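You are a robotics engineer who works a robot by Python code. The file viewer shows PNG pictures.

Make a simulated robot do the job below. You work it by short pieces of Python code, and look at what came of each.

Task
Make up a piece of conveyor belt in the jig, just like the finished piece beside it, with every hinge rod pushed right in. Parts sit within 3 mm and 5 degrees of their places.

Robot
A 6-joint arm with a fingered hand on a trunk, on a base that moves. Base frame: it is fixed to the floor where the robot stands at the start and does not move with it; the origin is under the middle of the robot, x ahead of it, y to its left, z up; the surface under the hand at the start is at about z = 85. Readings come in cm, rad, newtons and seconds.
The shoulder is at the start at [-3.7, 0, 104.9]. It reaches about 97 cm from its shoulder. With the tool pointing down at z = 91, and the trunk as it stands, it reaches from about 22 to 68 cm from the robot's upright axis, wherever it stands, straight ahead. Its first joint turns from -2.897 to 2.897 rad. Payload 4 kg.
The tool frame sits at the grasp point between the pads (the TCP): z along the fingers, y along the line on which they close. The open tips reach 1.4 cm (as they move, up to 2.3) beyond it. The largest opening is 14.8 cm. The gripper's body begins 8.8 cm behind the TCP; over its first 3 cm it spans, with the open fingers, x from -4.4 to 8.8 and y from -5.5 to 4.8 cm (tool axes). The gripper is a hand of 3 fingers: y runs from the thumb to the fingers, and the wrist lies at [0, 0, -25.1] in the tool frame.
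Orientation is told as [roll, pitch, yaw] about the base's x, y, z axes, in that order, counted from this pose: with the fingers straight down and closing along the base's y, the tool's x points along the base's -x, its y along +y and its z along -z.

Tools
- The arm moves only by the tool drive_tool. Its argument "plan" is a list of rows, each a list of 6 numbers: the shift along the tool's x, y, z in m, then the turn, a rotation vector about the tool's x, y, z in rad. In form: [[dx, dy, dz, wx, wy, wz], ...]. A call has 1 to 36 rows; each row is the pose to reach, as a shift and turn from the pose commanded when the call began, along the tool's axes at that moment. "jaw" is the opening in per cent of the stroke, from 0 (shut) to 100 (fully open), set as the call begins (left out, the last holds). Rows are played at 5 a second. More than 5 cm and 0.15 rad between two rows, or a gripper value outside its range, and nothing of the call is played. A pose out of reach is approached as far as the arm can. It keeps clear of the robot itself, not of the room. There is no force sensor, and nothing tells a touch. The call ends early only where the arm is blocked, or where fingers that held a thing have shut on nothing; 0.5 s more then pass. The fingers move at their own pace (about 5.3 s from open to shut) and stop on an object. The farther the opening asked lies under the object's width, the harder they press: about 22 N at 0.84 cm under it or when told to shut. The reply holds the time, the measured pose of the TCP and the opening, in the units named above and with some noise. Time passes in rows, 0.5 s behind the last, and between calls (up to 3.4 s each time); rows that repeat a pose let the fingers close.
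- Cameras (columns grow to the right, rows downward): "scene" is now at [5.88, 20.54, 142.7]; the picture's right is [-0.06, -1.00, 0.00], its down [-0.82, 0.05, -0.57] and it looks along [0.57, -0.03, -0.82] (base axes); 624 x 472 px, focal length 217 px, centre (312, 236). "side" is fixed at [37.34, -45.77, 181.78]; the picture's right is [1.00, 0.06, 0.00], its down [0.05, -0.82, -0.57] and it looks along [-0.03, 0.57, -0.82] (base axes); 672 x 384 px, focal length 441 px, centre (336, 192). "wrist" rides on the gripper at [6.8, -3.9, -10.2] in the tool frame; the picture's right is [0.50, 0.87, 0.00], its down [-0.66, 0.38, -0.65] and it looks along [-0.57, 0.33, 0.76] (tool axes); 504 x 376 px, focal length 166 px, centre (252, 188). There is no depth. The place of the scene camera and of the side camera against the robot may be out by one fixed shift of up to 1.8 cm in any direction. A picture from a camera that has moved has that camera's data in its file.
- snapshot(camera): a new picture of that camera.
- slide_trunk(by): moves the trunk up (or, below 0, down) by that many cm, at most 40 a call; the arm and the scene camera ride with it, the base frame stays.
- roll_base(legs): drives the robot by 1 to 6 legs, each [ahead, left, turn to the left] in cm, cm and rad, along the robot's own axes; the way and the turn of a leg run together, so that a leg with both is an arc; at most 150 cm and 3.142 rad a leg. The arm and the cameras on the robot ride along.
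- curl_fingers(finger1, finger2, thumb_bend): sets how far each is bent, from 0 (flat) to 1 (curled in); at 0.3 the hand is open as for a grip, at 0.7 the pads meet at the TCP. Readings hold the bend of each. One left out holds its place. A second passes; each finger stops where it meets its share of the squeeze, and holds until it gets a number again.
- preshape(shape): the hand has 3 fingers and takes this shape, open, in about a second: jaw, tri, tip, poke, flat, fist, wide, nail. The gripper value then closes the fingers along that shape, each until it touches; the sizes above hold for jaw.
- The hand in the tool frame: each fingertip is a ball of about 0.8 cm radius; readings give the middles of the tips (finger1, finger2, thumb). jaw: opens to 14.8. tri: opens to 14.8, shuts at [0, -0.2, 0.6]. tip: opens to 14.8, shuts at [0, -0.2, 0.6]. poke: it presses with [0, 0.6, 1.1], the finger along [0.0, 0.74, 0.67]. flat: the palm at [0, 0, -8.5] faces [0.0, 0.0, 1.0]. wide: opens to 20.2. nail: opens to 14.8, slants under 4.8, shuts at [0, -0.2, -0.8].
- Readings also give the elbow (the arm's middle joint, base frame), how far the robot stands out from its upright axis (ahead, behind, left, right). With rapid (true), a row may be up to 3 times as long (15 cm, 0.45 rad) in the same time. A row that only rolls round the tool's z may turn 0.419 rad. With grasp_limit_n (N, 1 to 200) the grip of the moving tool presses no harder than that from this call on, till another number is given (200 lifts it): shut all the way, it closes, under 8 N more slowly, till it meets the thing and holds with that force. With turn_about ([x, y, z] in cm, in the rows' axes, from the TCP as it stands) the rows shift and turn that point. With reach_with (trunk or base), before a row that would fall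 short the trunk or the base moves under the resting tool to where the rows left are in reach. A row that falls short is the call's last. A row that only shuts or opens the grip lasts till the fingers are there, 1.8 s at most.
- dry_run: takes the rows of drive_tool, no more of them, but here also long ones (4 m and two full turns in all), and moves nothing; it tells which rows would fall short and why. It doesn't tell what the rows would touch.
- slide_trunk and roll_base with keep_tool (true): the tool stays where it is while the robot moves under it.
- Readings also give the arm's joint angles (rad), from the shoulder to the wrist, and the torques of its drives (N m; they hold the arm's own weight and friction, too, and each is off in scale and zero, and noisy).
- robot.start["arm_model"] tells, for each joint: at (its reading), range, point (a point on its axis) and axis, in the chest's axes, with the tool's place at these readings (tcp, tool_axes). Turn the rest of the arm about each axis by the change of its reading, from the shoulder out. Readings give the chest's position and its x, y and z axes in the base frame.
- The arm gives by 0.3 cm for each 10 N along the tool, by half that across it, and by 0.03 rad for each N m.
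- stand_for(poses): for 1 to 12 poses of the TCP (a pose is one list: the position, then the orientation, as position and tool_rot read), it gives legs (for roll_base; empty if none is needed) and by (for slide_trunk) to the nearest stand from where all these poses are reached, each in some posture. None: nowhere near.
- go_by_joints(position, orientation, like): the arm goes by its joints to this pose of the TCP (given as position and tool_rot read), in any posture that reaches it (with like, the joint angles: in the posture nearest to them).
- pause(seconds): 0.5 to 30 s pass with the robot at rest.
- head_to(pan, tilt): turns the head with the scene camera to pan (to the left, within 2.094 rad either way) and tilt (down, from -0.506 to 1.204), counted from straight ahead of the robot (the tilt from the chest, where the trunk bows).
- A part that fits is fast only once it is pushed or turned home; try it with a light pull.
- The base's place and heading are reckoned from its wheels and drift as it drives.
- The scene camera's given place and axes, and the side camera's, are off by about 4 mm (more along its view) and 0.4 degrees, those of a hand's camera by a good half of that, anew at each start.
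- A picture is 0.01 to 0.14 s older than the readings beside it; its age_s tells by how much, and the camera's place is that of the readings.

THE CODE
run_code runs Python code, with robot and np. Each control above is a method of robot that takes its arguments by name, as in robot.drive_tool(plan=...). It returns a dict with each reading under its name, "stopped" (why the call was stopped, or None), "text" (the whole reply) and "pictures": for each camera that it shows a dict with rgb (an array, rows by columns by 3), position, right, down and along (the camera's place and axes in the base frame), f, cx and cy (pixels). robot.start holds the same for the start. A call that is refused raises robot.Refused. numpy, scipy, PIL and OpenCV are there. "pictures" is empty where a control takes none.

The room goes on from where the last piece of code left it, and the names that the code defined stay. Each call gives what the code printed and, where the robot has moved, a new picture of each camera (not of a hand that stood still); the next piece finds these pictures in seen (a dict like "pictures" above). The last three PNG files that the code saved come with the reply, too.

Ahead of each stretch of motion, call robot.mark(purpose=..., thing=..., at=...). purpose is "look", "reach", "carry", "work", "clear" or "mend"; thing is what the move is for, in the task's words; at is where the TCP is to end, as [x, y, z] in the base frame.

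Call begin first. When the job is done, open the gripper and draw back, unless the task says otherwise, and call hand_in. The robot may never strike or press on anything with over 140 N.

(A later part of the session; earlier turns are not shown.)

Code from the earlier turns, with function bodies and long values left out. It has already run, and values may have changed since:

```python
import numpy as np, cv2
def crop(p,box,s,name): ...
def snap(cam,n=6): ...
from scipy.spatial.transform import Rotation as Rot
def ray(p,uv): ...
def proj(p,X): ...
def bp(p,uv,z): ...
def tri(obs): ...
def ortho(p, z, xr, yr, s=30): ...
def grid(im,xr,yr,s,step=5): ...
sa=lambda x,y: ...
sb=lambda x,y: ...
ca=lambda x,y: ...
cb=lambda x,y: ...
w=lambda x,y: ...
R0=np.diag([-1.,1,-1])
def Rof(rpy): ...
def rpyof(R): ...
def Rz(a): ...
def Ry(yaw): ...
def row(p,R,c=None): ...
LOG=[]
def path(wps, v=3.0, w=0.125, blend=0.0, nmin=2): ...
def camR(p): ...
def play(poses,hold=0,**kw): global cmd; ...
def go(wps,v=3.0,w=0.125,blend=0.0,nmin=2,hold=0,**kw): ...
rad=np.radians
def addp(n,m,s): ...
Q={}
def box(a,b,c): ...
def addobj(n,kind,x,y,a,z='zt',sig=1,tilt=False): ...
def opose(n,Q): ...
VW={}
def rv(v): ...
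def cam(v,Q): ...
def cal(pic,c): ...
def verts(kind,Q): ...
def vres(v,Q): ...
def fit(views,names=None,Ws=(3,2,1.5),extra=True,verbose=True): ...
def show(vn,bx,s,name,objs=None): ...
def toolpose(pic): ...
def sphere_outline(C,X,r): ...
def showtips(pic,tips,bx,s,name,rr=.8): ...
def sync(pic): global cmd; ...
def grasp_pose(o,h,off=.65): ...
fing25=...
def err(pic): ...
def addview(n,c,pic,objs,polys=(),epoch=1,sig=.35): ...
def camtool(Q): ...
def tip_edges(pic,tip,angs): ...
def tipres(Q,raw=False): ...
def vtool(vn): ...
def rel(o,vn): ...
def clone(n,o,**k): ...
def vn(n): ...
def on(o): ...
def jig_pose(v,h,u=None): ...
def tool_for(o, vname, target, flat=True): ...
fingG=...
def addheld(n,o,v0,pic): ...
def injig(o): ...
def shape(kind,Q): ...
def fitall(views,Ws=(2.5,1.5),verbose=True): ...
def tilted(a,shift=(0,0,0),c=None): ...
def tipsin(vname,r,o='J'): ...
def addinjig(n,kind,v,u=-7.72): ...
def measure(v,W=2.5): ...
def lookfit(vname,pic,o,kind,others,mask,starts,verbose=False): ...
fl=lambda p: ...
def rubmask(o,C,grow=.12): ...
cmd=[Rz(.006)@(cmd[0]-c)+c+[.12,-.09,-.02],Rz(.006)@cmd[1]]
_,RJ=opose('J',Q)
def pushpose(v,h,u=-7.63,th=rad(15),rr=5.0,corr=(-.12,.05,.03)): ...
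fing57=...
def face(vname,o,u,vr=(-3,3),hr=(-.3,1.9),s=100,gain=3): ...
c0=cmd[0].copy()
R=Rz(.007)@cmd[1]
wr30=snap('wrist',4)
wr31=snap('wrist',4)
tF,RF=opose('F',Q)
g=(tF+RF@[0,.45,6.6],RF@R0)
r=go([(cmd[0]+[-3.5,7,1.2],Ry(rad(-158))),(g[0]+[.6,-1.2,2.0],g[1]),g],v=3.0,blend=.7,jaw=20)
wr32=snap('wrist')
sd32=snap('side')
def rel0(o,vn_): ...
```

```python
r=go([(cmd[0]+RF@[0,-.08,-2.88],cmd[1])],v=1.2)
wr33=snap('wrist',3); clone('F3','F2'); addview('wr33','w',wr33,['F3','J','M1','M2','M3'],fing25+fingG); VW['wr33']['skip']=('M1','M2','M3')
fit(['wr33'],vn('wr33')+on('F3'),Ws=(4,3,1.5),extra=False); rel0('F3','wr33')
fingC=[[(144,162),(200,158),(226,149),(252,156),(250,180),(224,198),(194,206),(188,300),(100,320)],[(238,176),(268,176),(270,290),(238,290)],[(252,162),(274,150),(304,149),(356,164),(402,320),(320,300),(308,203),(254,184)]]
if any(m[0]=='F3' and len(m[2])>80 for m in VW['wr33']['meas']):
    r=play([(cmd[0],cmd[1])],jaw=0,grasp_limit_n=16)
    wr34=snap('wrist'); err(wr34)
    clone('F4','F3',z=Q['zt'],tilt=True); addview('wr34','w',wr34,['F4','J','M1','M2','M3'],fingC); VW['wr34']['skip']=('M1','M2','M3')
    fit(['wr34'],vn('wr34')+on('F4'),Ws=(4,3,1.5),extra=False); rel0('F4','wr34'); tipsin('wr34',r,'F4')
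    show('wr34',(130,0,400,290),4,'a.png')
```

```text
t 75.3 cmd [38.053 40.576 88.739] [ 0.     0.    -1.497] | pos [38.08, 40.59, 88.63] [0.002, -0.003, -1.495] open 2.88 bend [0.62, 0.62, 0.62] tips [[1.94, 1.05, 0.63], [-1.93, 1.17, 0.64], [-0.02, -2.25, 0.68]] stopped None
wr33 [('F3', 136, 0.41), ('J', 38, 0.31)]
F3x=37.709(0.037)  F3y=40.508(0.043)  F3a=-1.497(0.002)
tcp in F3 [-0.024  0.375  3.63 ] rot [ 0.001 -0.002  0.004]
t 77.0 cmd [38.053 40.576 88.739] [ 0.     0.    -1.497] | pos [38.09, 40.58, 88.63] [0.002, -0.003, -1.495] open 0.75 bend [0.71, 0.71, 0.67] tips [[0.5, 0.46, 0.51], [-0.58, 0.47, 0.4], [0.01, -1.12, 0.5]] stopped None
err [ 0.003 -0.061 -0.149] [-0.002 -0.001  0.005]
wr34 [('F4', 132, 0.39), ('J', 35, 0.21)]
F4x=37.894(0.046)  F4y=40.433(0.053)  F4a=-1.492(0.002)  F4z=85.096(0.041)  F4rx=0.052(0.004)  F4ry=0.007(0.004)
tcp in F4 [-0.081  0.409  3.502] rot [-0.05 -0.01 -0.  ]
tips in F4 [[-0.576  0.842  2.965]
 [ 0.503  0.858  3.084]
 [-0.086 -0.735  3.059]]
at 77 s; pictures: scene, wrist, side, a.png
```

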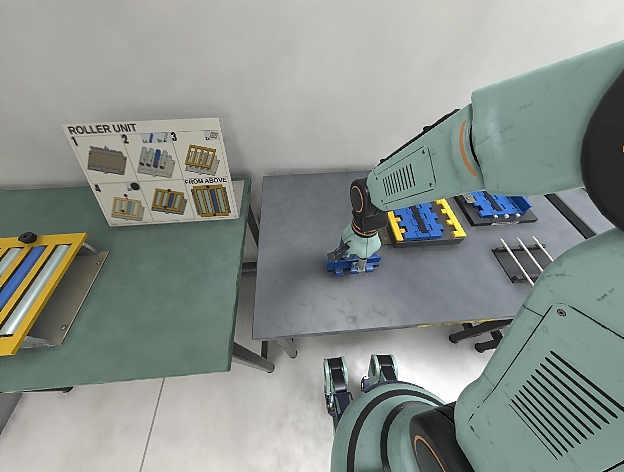

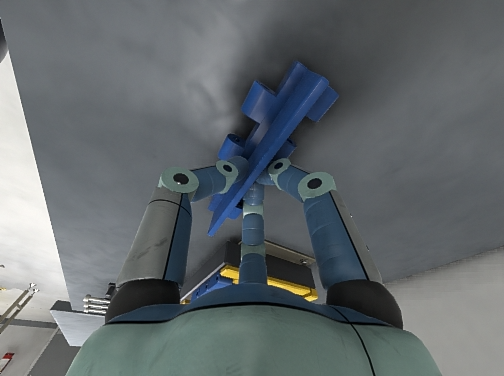

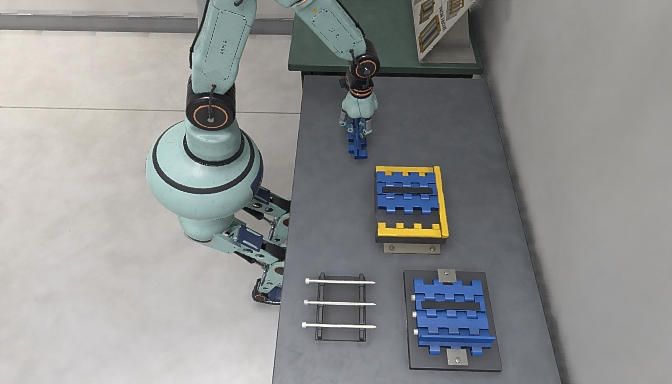

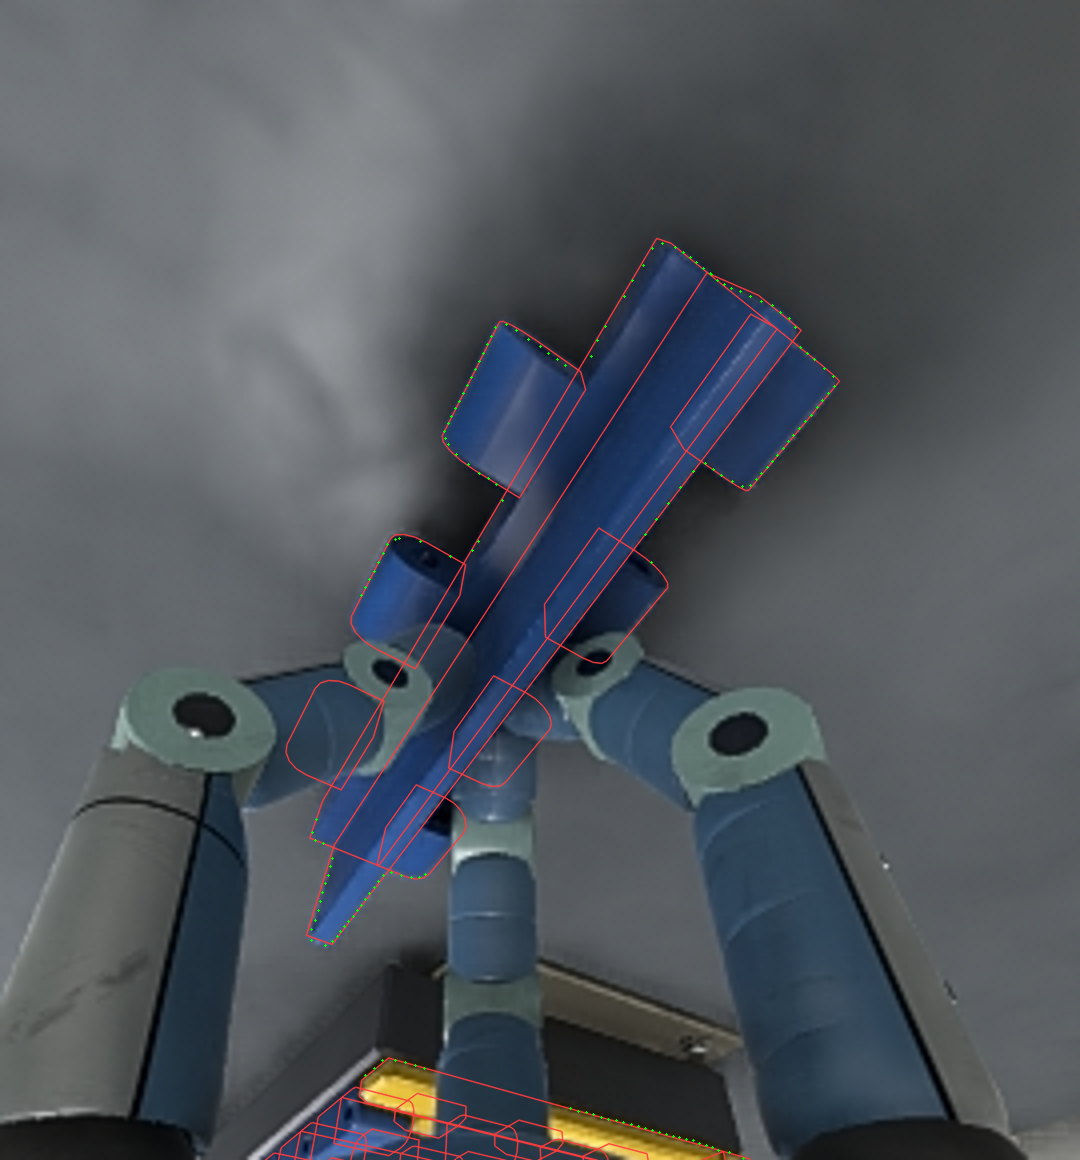

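```python
g=tool_for('F4','wr34',jig_pose(-5.62,2.2,-7.72),flat=False); print(g[0],rpyof(g[1]))
robot.mark(purpose='carry',thing='flighted belt module',at=fl(g[0]-[0,0,2.2]))
r=go([(cmd[0]+[0,0,1.8],cmd[1]),(cmd[0]+[1,-2.5,7.3],Rz(.25)@cmd[1]),(g[0]+[-.4,1.0,1.5],g[1]),g],v=2.7,w=.12,blend=.8)
wr35=snap('wrist'); err(wr35); sd35=snap('side'); sc35=snap('scene')
addheld('F5','F4','wr34',wr35)
addview('wr35','w',wr35,['F5','M1','M2','M3','J'],fingC+rubmask('M2',cal(wr35,'w'),.25))
fit(['wr35'],vn('wr35')+on('F5'),Ws=(5,3,1.5),extra=False); rel0('F5','wr35'); injig('F5'); print(vtool('wr35')[0]-cmd[0])
show('wr35',(140,0,504,290),4,'a.png'); crop(sd35,(365,155,460,260),10,'b.png')
```

```text
[51.1   11.883 94.808] [-0.052 -0.007  0.027]
t 80.8 cmd [51.1   11.883 94.808] [-0.052 -0.007  0.027] | pos [51.24, 11.86, 94.74] [-0.05, -0.013, 0.026] open 0.75 bend [0.71, 0.71, 0.67] tips [[0.5, 0.46, 0.51], [-0.58, 0.47, 0.4], [0.01, -1.12, 0.5]] stopped None
err [0.153 0.044 0.037] [ 0.    -0.004 -0.001]
wr35 [('F5', 89, 0.52), ('M1', 55, 0.37), ('M2', 23, 0.21), ('M3', 13, 0.15), ('J', 160, 0.27)]
F5x=51.312(0.012)  F5y=11.482(0.019)  F5a=0.023(0.003)  F5z=91.338(0.044)  F5rx=-0.000(0.008)  F5ry=0.005(0.005)
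tcp in F5 [-0.086  0.407  3.489] rot [-0.052 -0.017  0.002]
F5 in jig [-7.662 -5.547  2.355] [-0.     0.005 -0.008] u0 -7.764
[0.135 0.006 0.018]
at 81 s; pictures: scene, wrist, side, a.png, b.png
```

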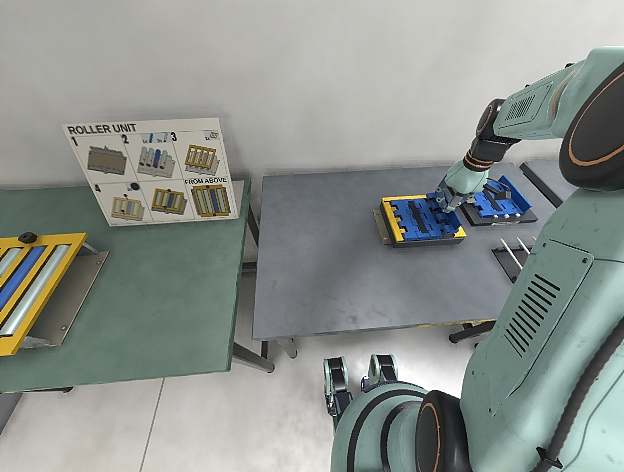

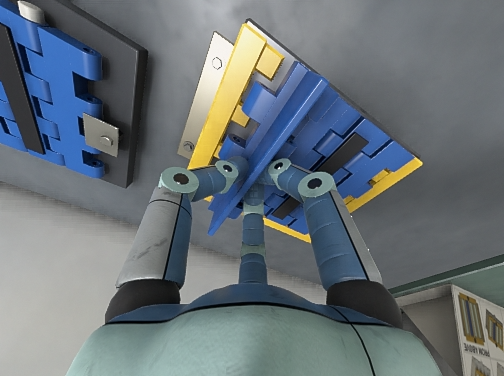

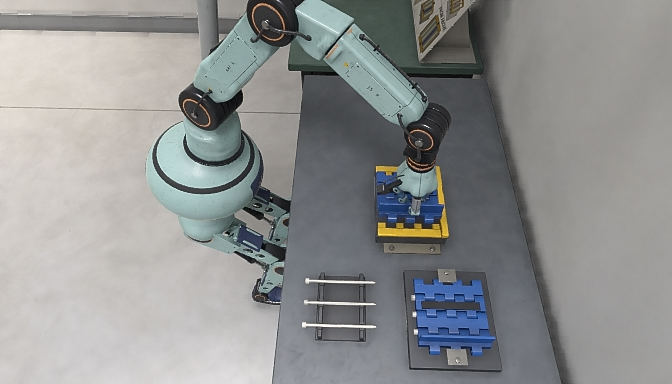

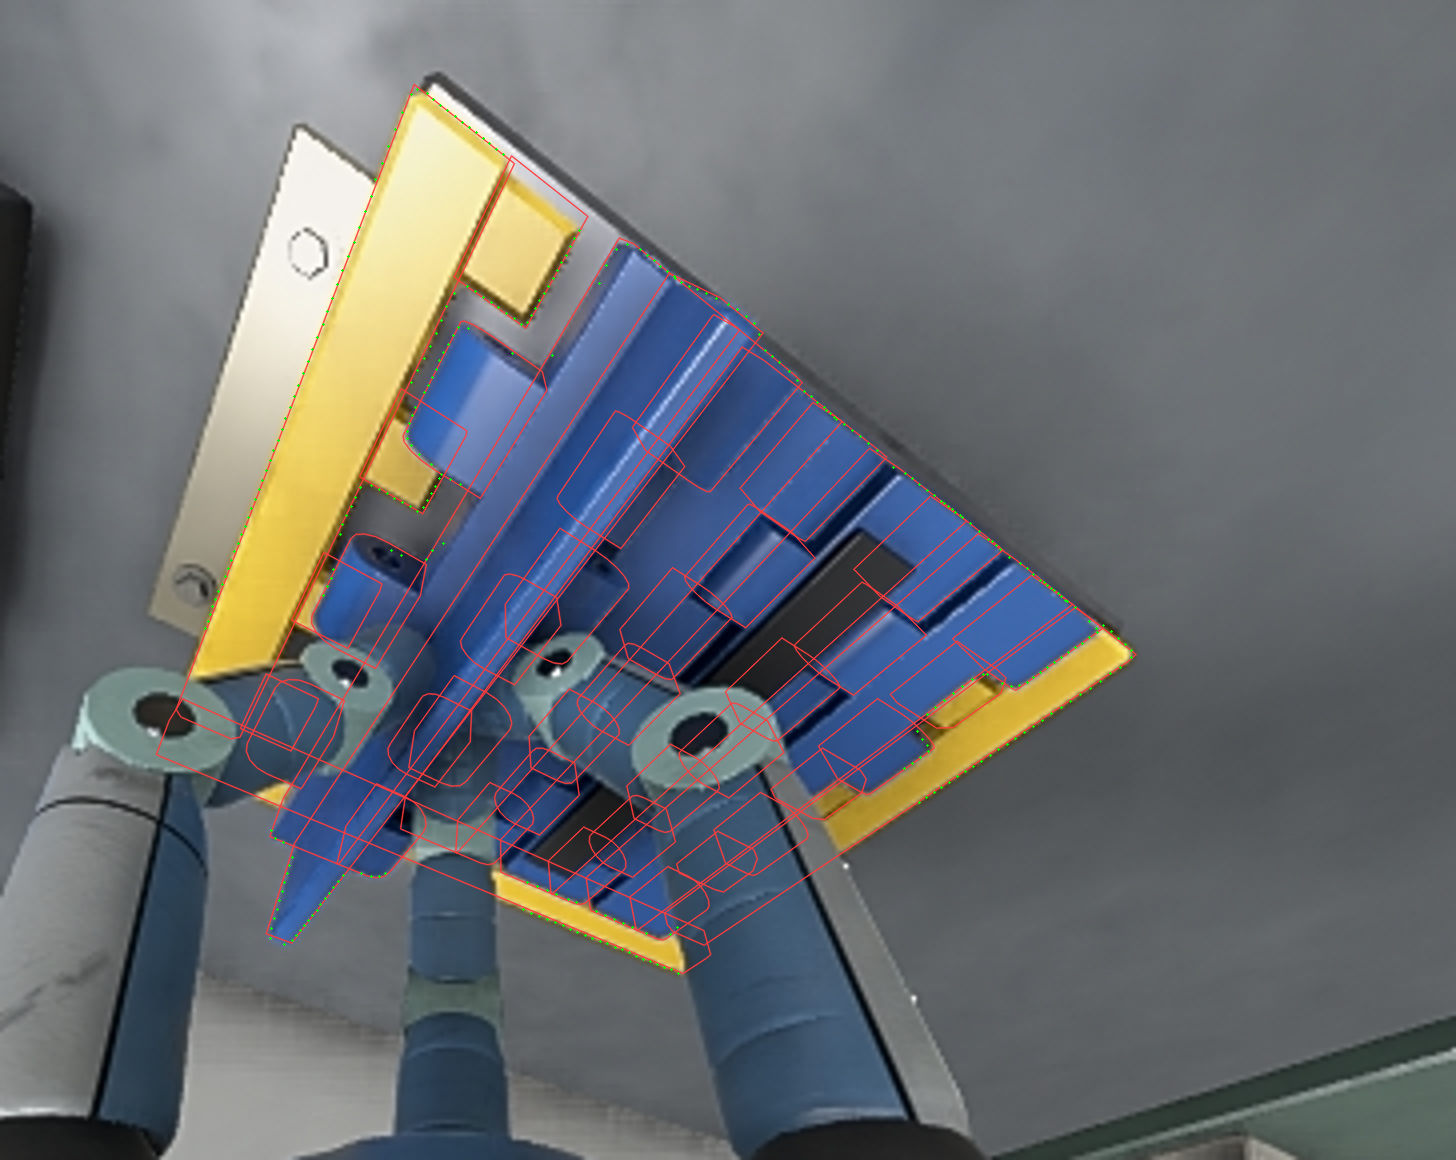

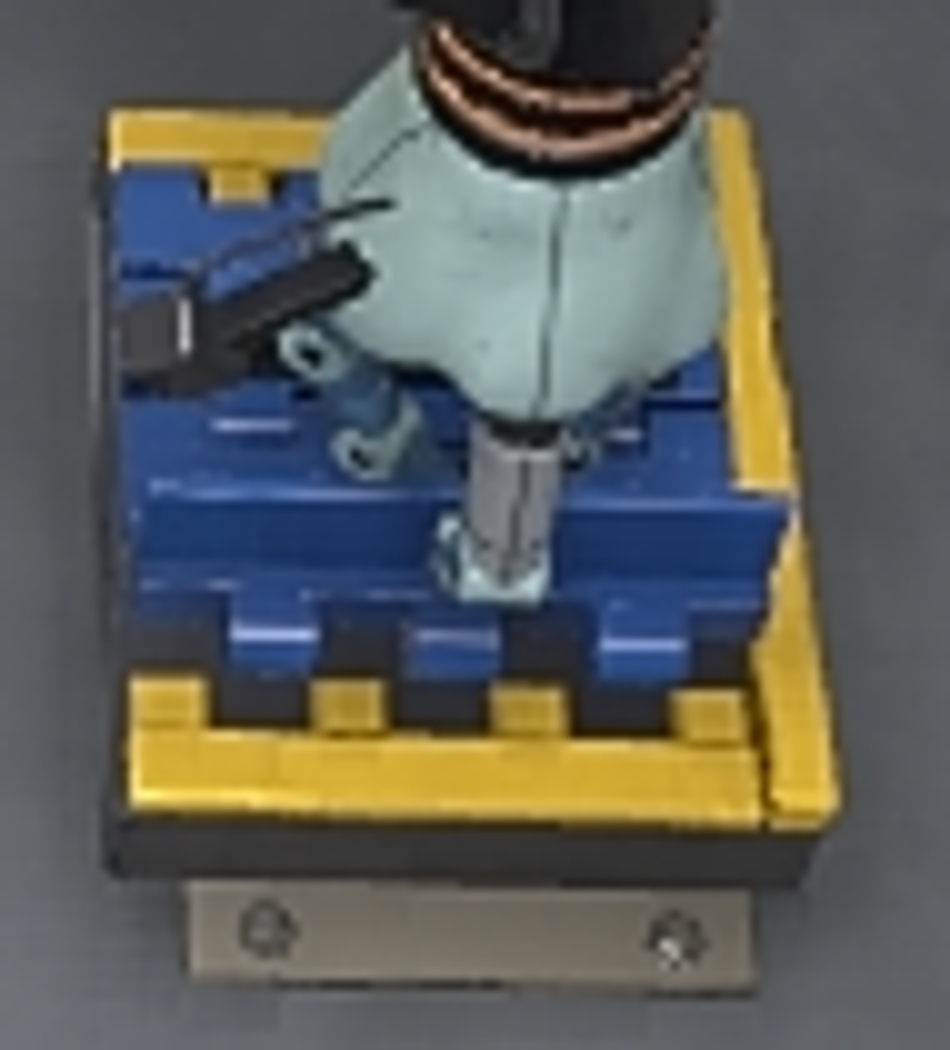

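```python
g=tool_for('F5','wr35',jig_pose(-5.64,1.15,-7.66)); print(g[0]-cmd[0])
r=play([(g[0]+[0,0,d],g[1]) for d in (.95,.6,.3,0)])
wr36=snap('wrist'); err(wr36); print(r['joint torques'],LOG[-2][1]['joint torques'])
addheld('F6','F5','wr35',wr36)
addview('wr36','w',wr36,['F6','M1','M2','M3','J'],fingC+rubmask('M2',cal(wr36,'w'),.25))
fit(['wr36'],vn('wr36')+on('F6'),Ws=(4,3,1.5),extra=False); rel0('F6','wr36'); injig('F6'); print(vtool('wr36')[0]-cmd[0])
show('wr36',(140,0,504,290),4,'a.png')
```

```text
[ 0.001 -0.093 -1.205]
t 82.0 cmd [51.101 11.79  93.603] [-0.052 -0.007  0.035] | pos [51.09, 11.85, 93.62] [-0.051, -0.012, 0.034] open 0.75 bend [0.71, 0.71, 0.67] tips [[0.5, 0.46, 0.51], [-0.58, 0.47, 0.4], [0.01, -1.12, 0.5]] stopped None
err [0.065 0.037 0.079] [ 0.001 -0.004  0.   ]
[1.86, -19.07, 0.45, -6.68, 0.01, -0.14, -0.05] [1.69, -19.85, 0.37, -6.49, -0.09, -0.12, 0.05]
wr36 [('F6', 86, 0.5), ('M1', 54, 0.34), ('M2', 24, 0.26), ('M3', 17, 0.46), ('J', 155, 0.4)]
F6x=51.233(0.013)  F6y=11.292(0.020)  F6a=0.033(0.003)  F6z=90.119(0.047)  F6rx=-0.017(0.008)  F6ry=0.003(0.005)
tcp in F6 [-0.075  0.41   3.536] rot [-0.035 -0.014  0.001]
F6 in jig [-7.746 -5.735  1.136] [-0.017  0.003  0.002] u0 -7.764
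[ 0.051 -0.03   0.044]
at 82 s; pictures: scene, wrist, side, a.png
```

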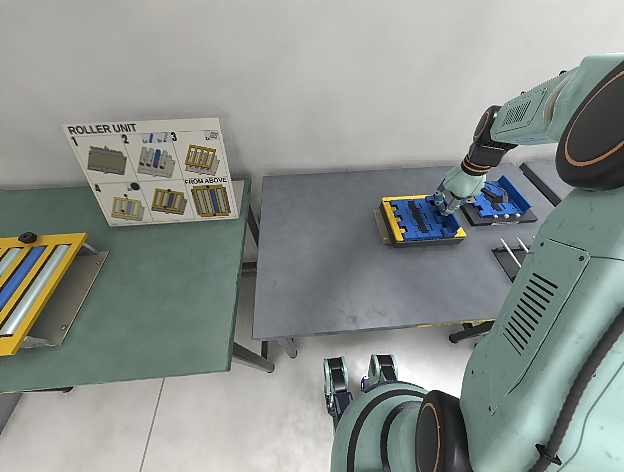

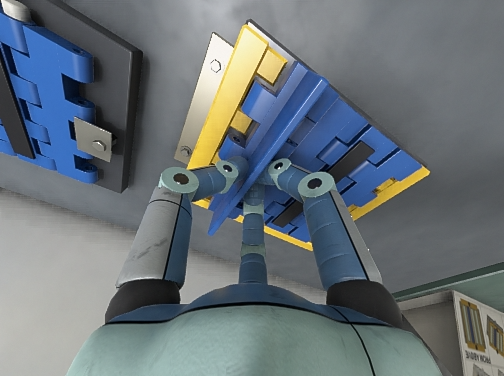

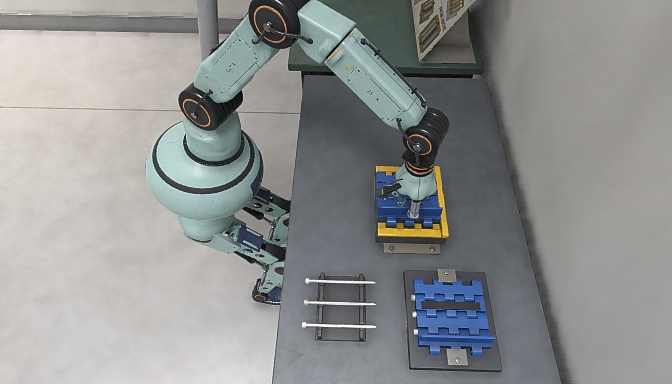

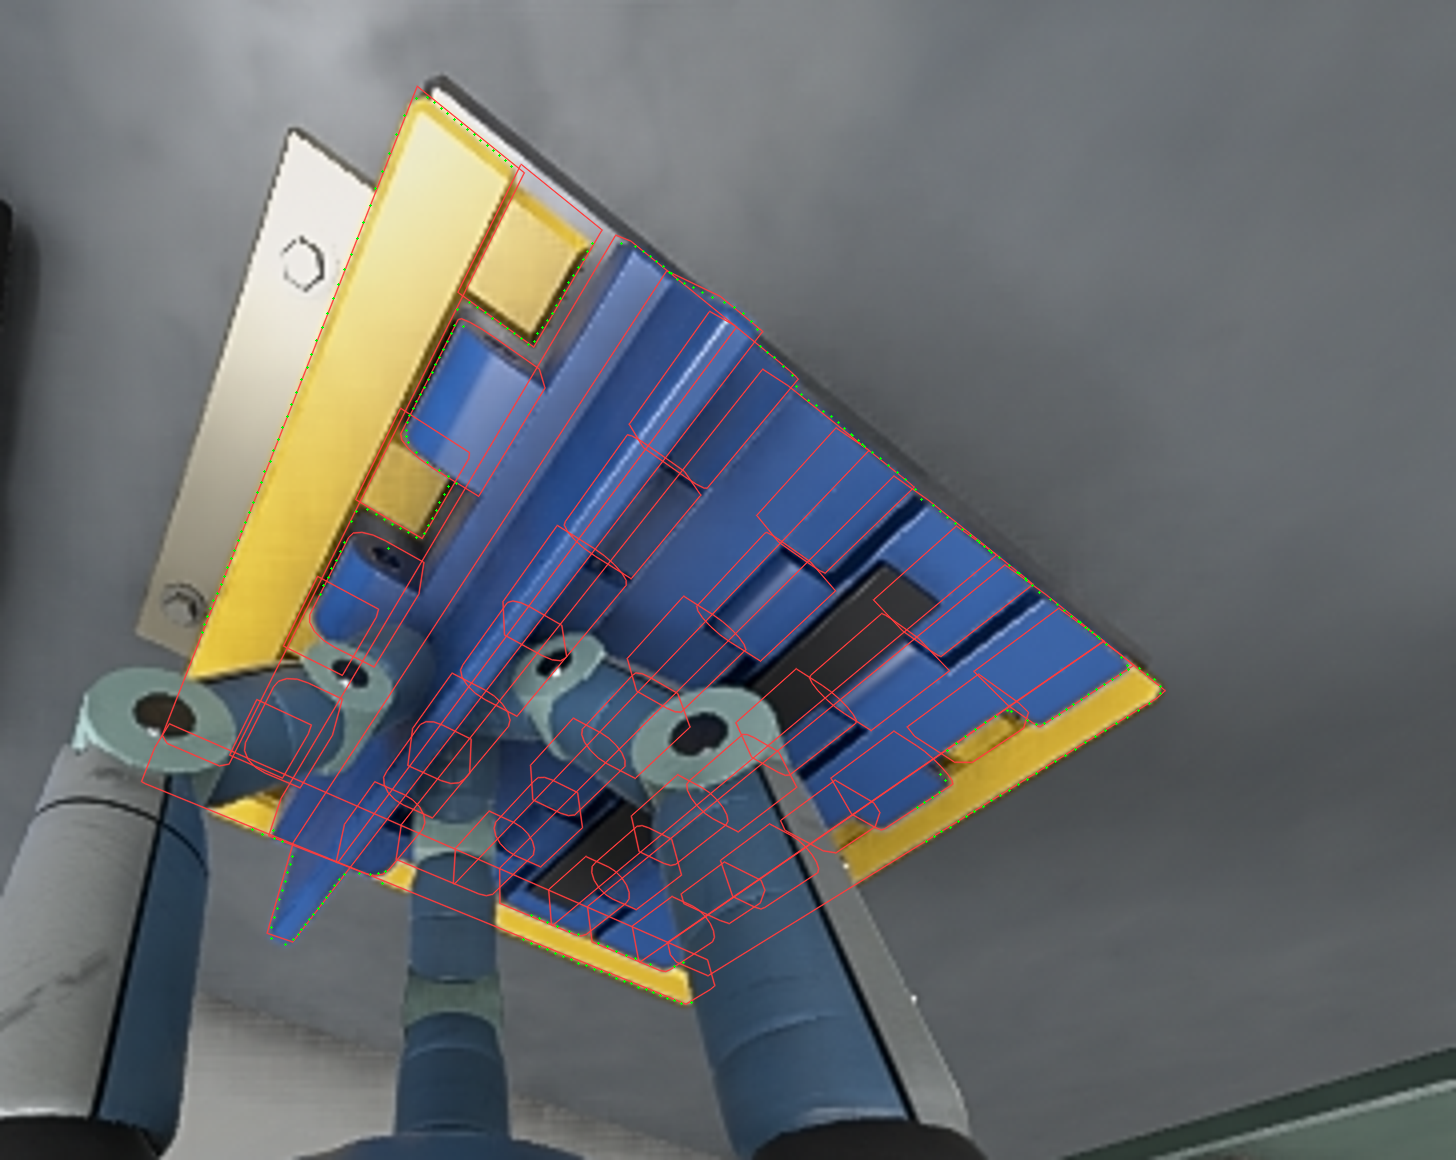

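```python
c0=cmd[0].copy(); R=cmd[1]
r=play([(c0+RJ@np.array(d),R) for d in ([.04,.03,-.35],[.05,.03,-.7],[.06,.03,-1.0],[.06,.03,-1.24])])
wr37=snap('wrist'); err(wr37); print(r['joint torques'],LOG[-2][1]['joint torques'])
addheld('F7','F5','wr35',wr37)
addview('wr37','w',wr37,['F7','M1','M2','M3','J'],fingC+rubmask('M2',cal(wr37,'w'),.25))
fit(['wr37'],vn('wr37')+on('F7'),Ws=(4,3,1.5),extra=False); rel0('F7','wr37'); injig('F7'); print(vtool('wr37')[0]-cmd[0])
show('wr37',(140,0,504,290),4,'a.png'); crop(wr37,(200,20,440,220),6,'b.png')
```

```text
t 83.0 cmd [51.16  11.821 92.363] [-0.052 -0.007  0.035] | pos [51.17, 11.81, 92.43] [-0.052, -0.014, 0.037] open 0.75 bend [0.71, 0.71, 0.67] tips [[0.5, 0.46, 0.51], [-0.58, 0.47, 0.4], [0.01, -1.12, 0.5]] stopped None
err [0.038 0.014 0.186] [ 0.    -0.004 -0.001]
[1.54, -17.56, 0.29, -5.61, 0.03, -0.1, -0.02] [1.86, -19.07, 0.45, -6.68, 0.01, -0.14, -0.05]
wr37 [('F7', 82, 0.48), ('M1', 57, 0.26), ('M2', 25, 0.25), ('M3', 20, 0.39), ('J', 126, 0.34)]
F7x=51.275(0.013)  F7y=11.342(0.020)  F7a=0.038(0.003)  F7z=88.960(0.042)  F7rx=-0.003(0.009)  F7ry=0.003(0.004)
tcp in F7 [-0.071  0.445  3.535] rot [-0.049 -0.014 -0.003]
F7 in jig [-7.703 -5.686 -0.022] [-0.003  0.003  0.007] u0 -7.764
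[ 0.036 -0.028  0.131]
at 83 s; pictures: scene, wrist, side, a.png, b.png
```

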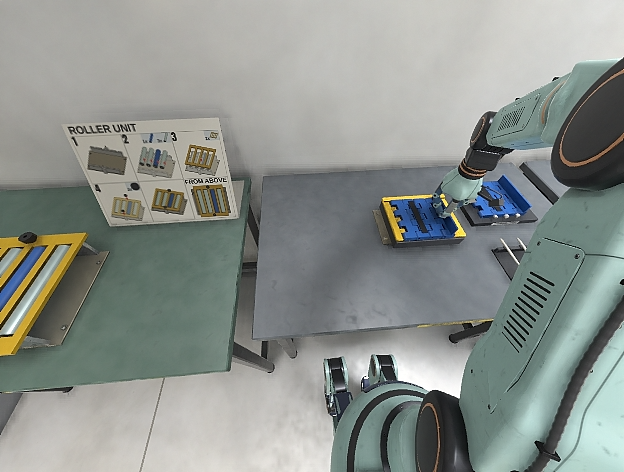

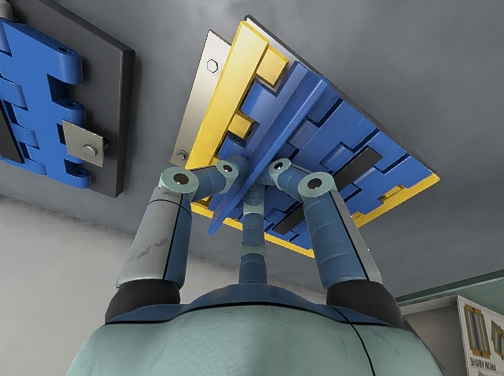

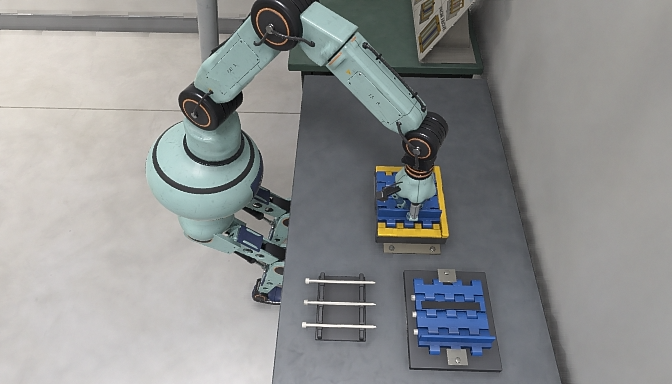

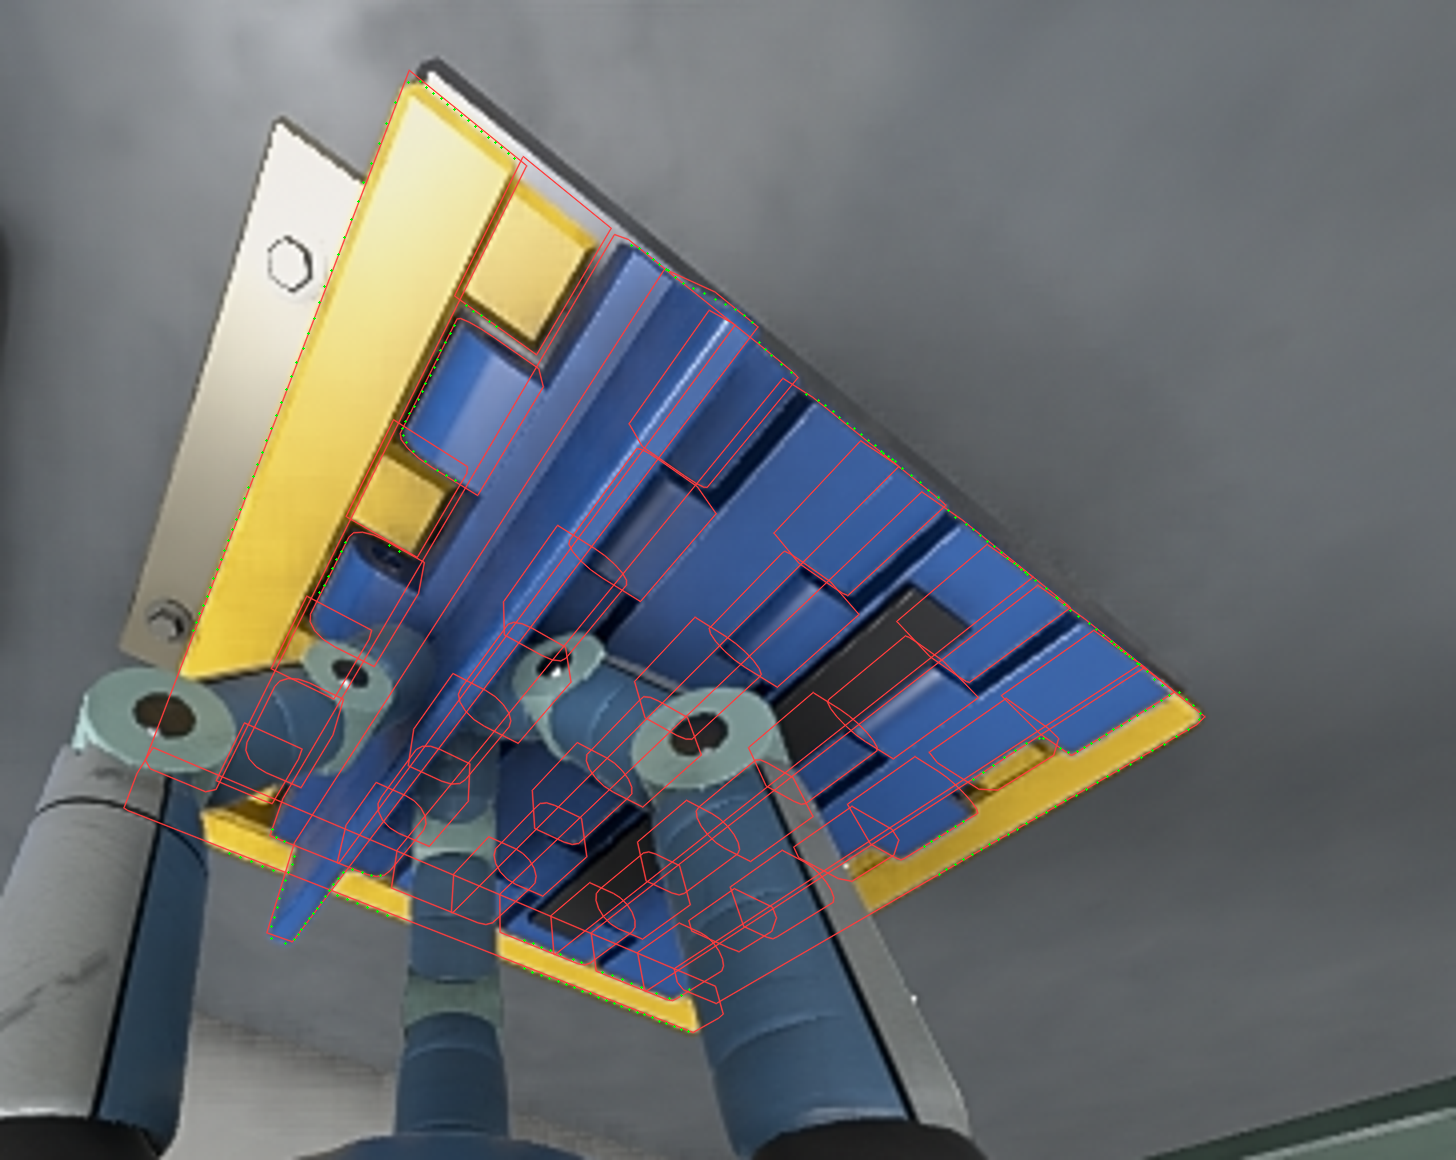

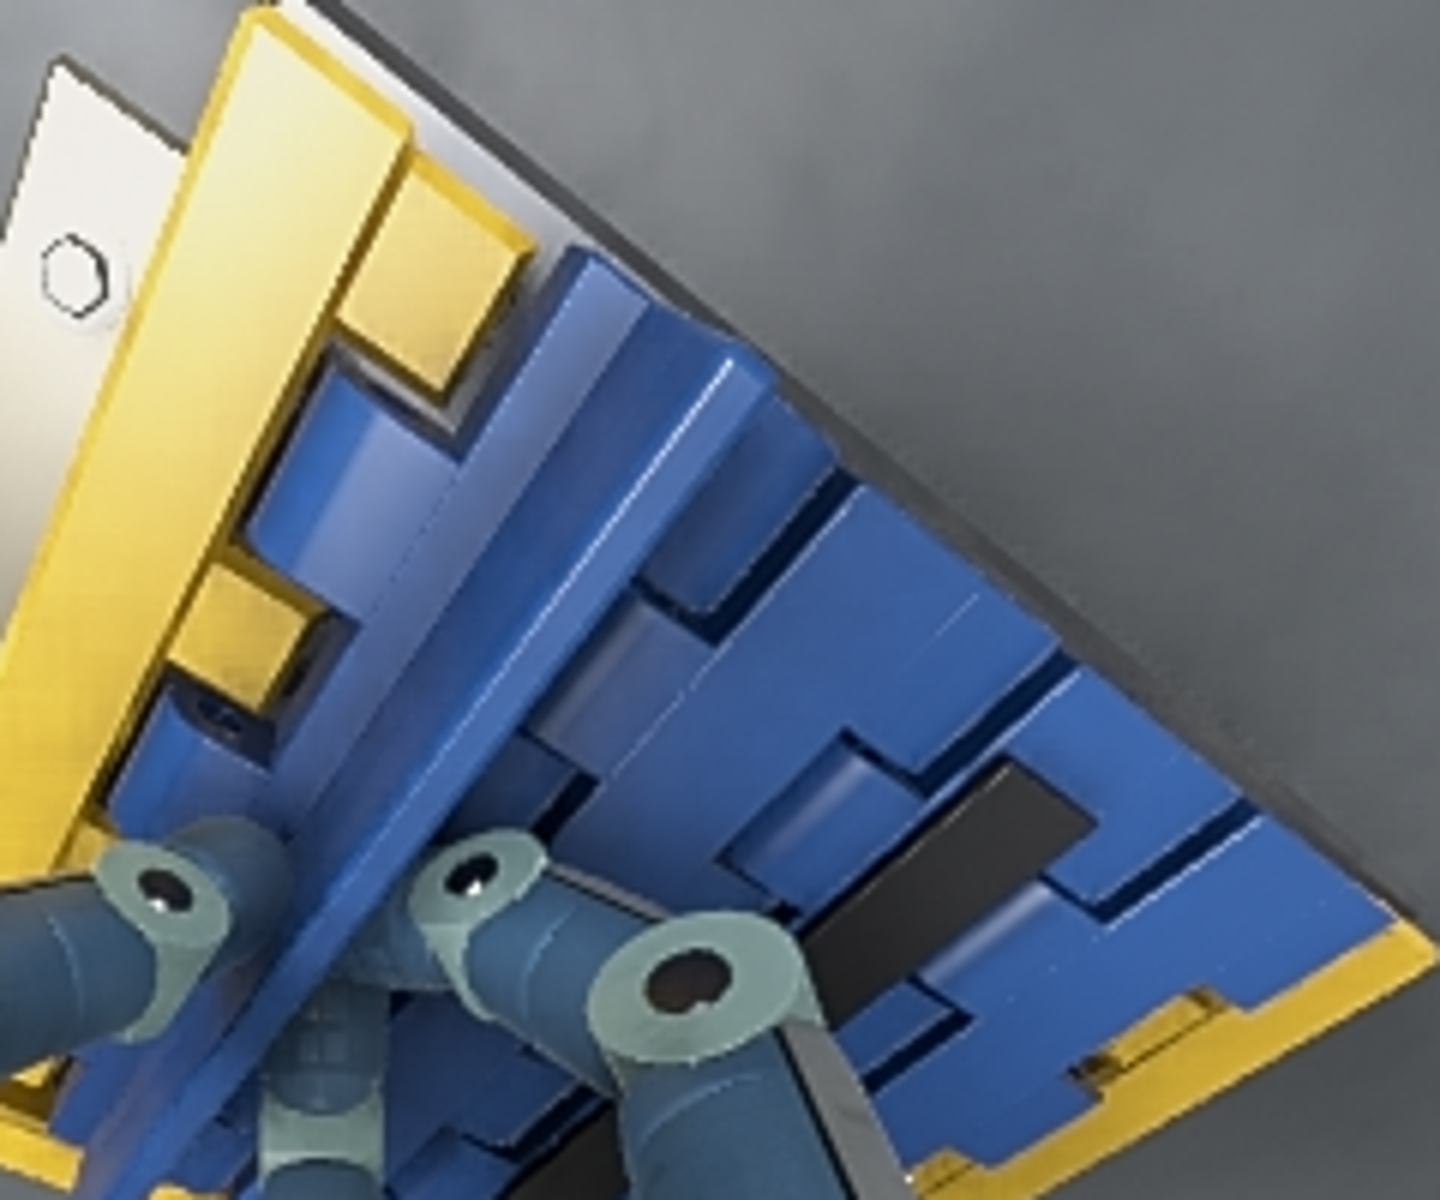

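```python
robot.mark(purpose='clear',thing='flighted belt module',at=fl(cmd[0]+[0,0,3.3]))
r=play([(cmd[0]+d,cmd[1]) for d in ([0,0,0],[0,0,0],[0,0,0],[0,0,0],[0,0,.2],[0,0,1.0],[0,0,2.2],[0,0,3.3])],jaw=17)
g=(np.array([35.0,-5.44+.5,90.6]),Ry(.03))
robot.mark(purpose='reach',thing='first hinge rod',at=fl(g[0]-[0,0,2.45]))
r=go([(cmd[0]+[-6,-6,0],g[1]),(g[0]+[1,1,2.0],g[1]),g],v=3,blend=.7)
wr38=snap('wrist'); err(wr38); sd38=snap('side'); sc38=snap('scene')
crop(wr38,(140,0,504,290),4,'a.png'); crop(sd38,(365,155,460,260),10,'b.png')
```

```text
t 85.6 cmd [51.16  11.821 95.663] [-0.052 -0.007  0.035] | pos [51.05, 11.9, 95.69] [-0.052, -0.015, 0.036] open 2.59 bend [0.63, 0.64, 0.63] tips [[1.81, 0.97, 0.57], [-1.75, 0.96, 0.57], [0.0, -2.0, 0.6]] stopped None
t 88.3 cmd [35.   -4.94 90.6 ] [0.   0.   0.03] | pos [35.03, -4.77, 90.51] [-0.003, -0.002, 0.036] open 2.59 bend [0.63, 0.64, 0.63] tips [[1.81, 0.97, 0.57], [-1.75, 0.96, 0.57], [0.0, -2.0, 0.6]] stopped None
err [ 0.053  0.261 -0.043] [-0.004 -0.002  0.004]
at 88 s; pictures: scene, wrist, side, a.png, b.png
```

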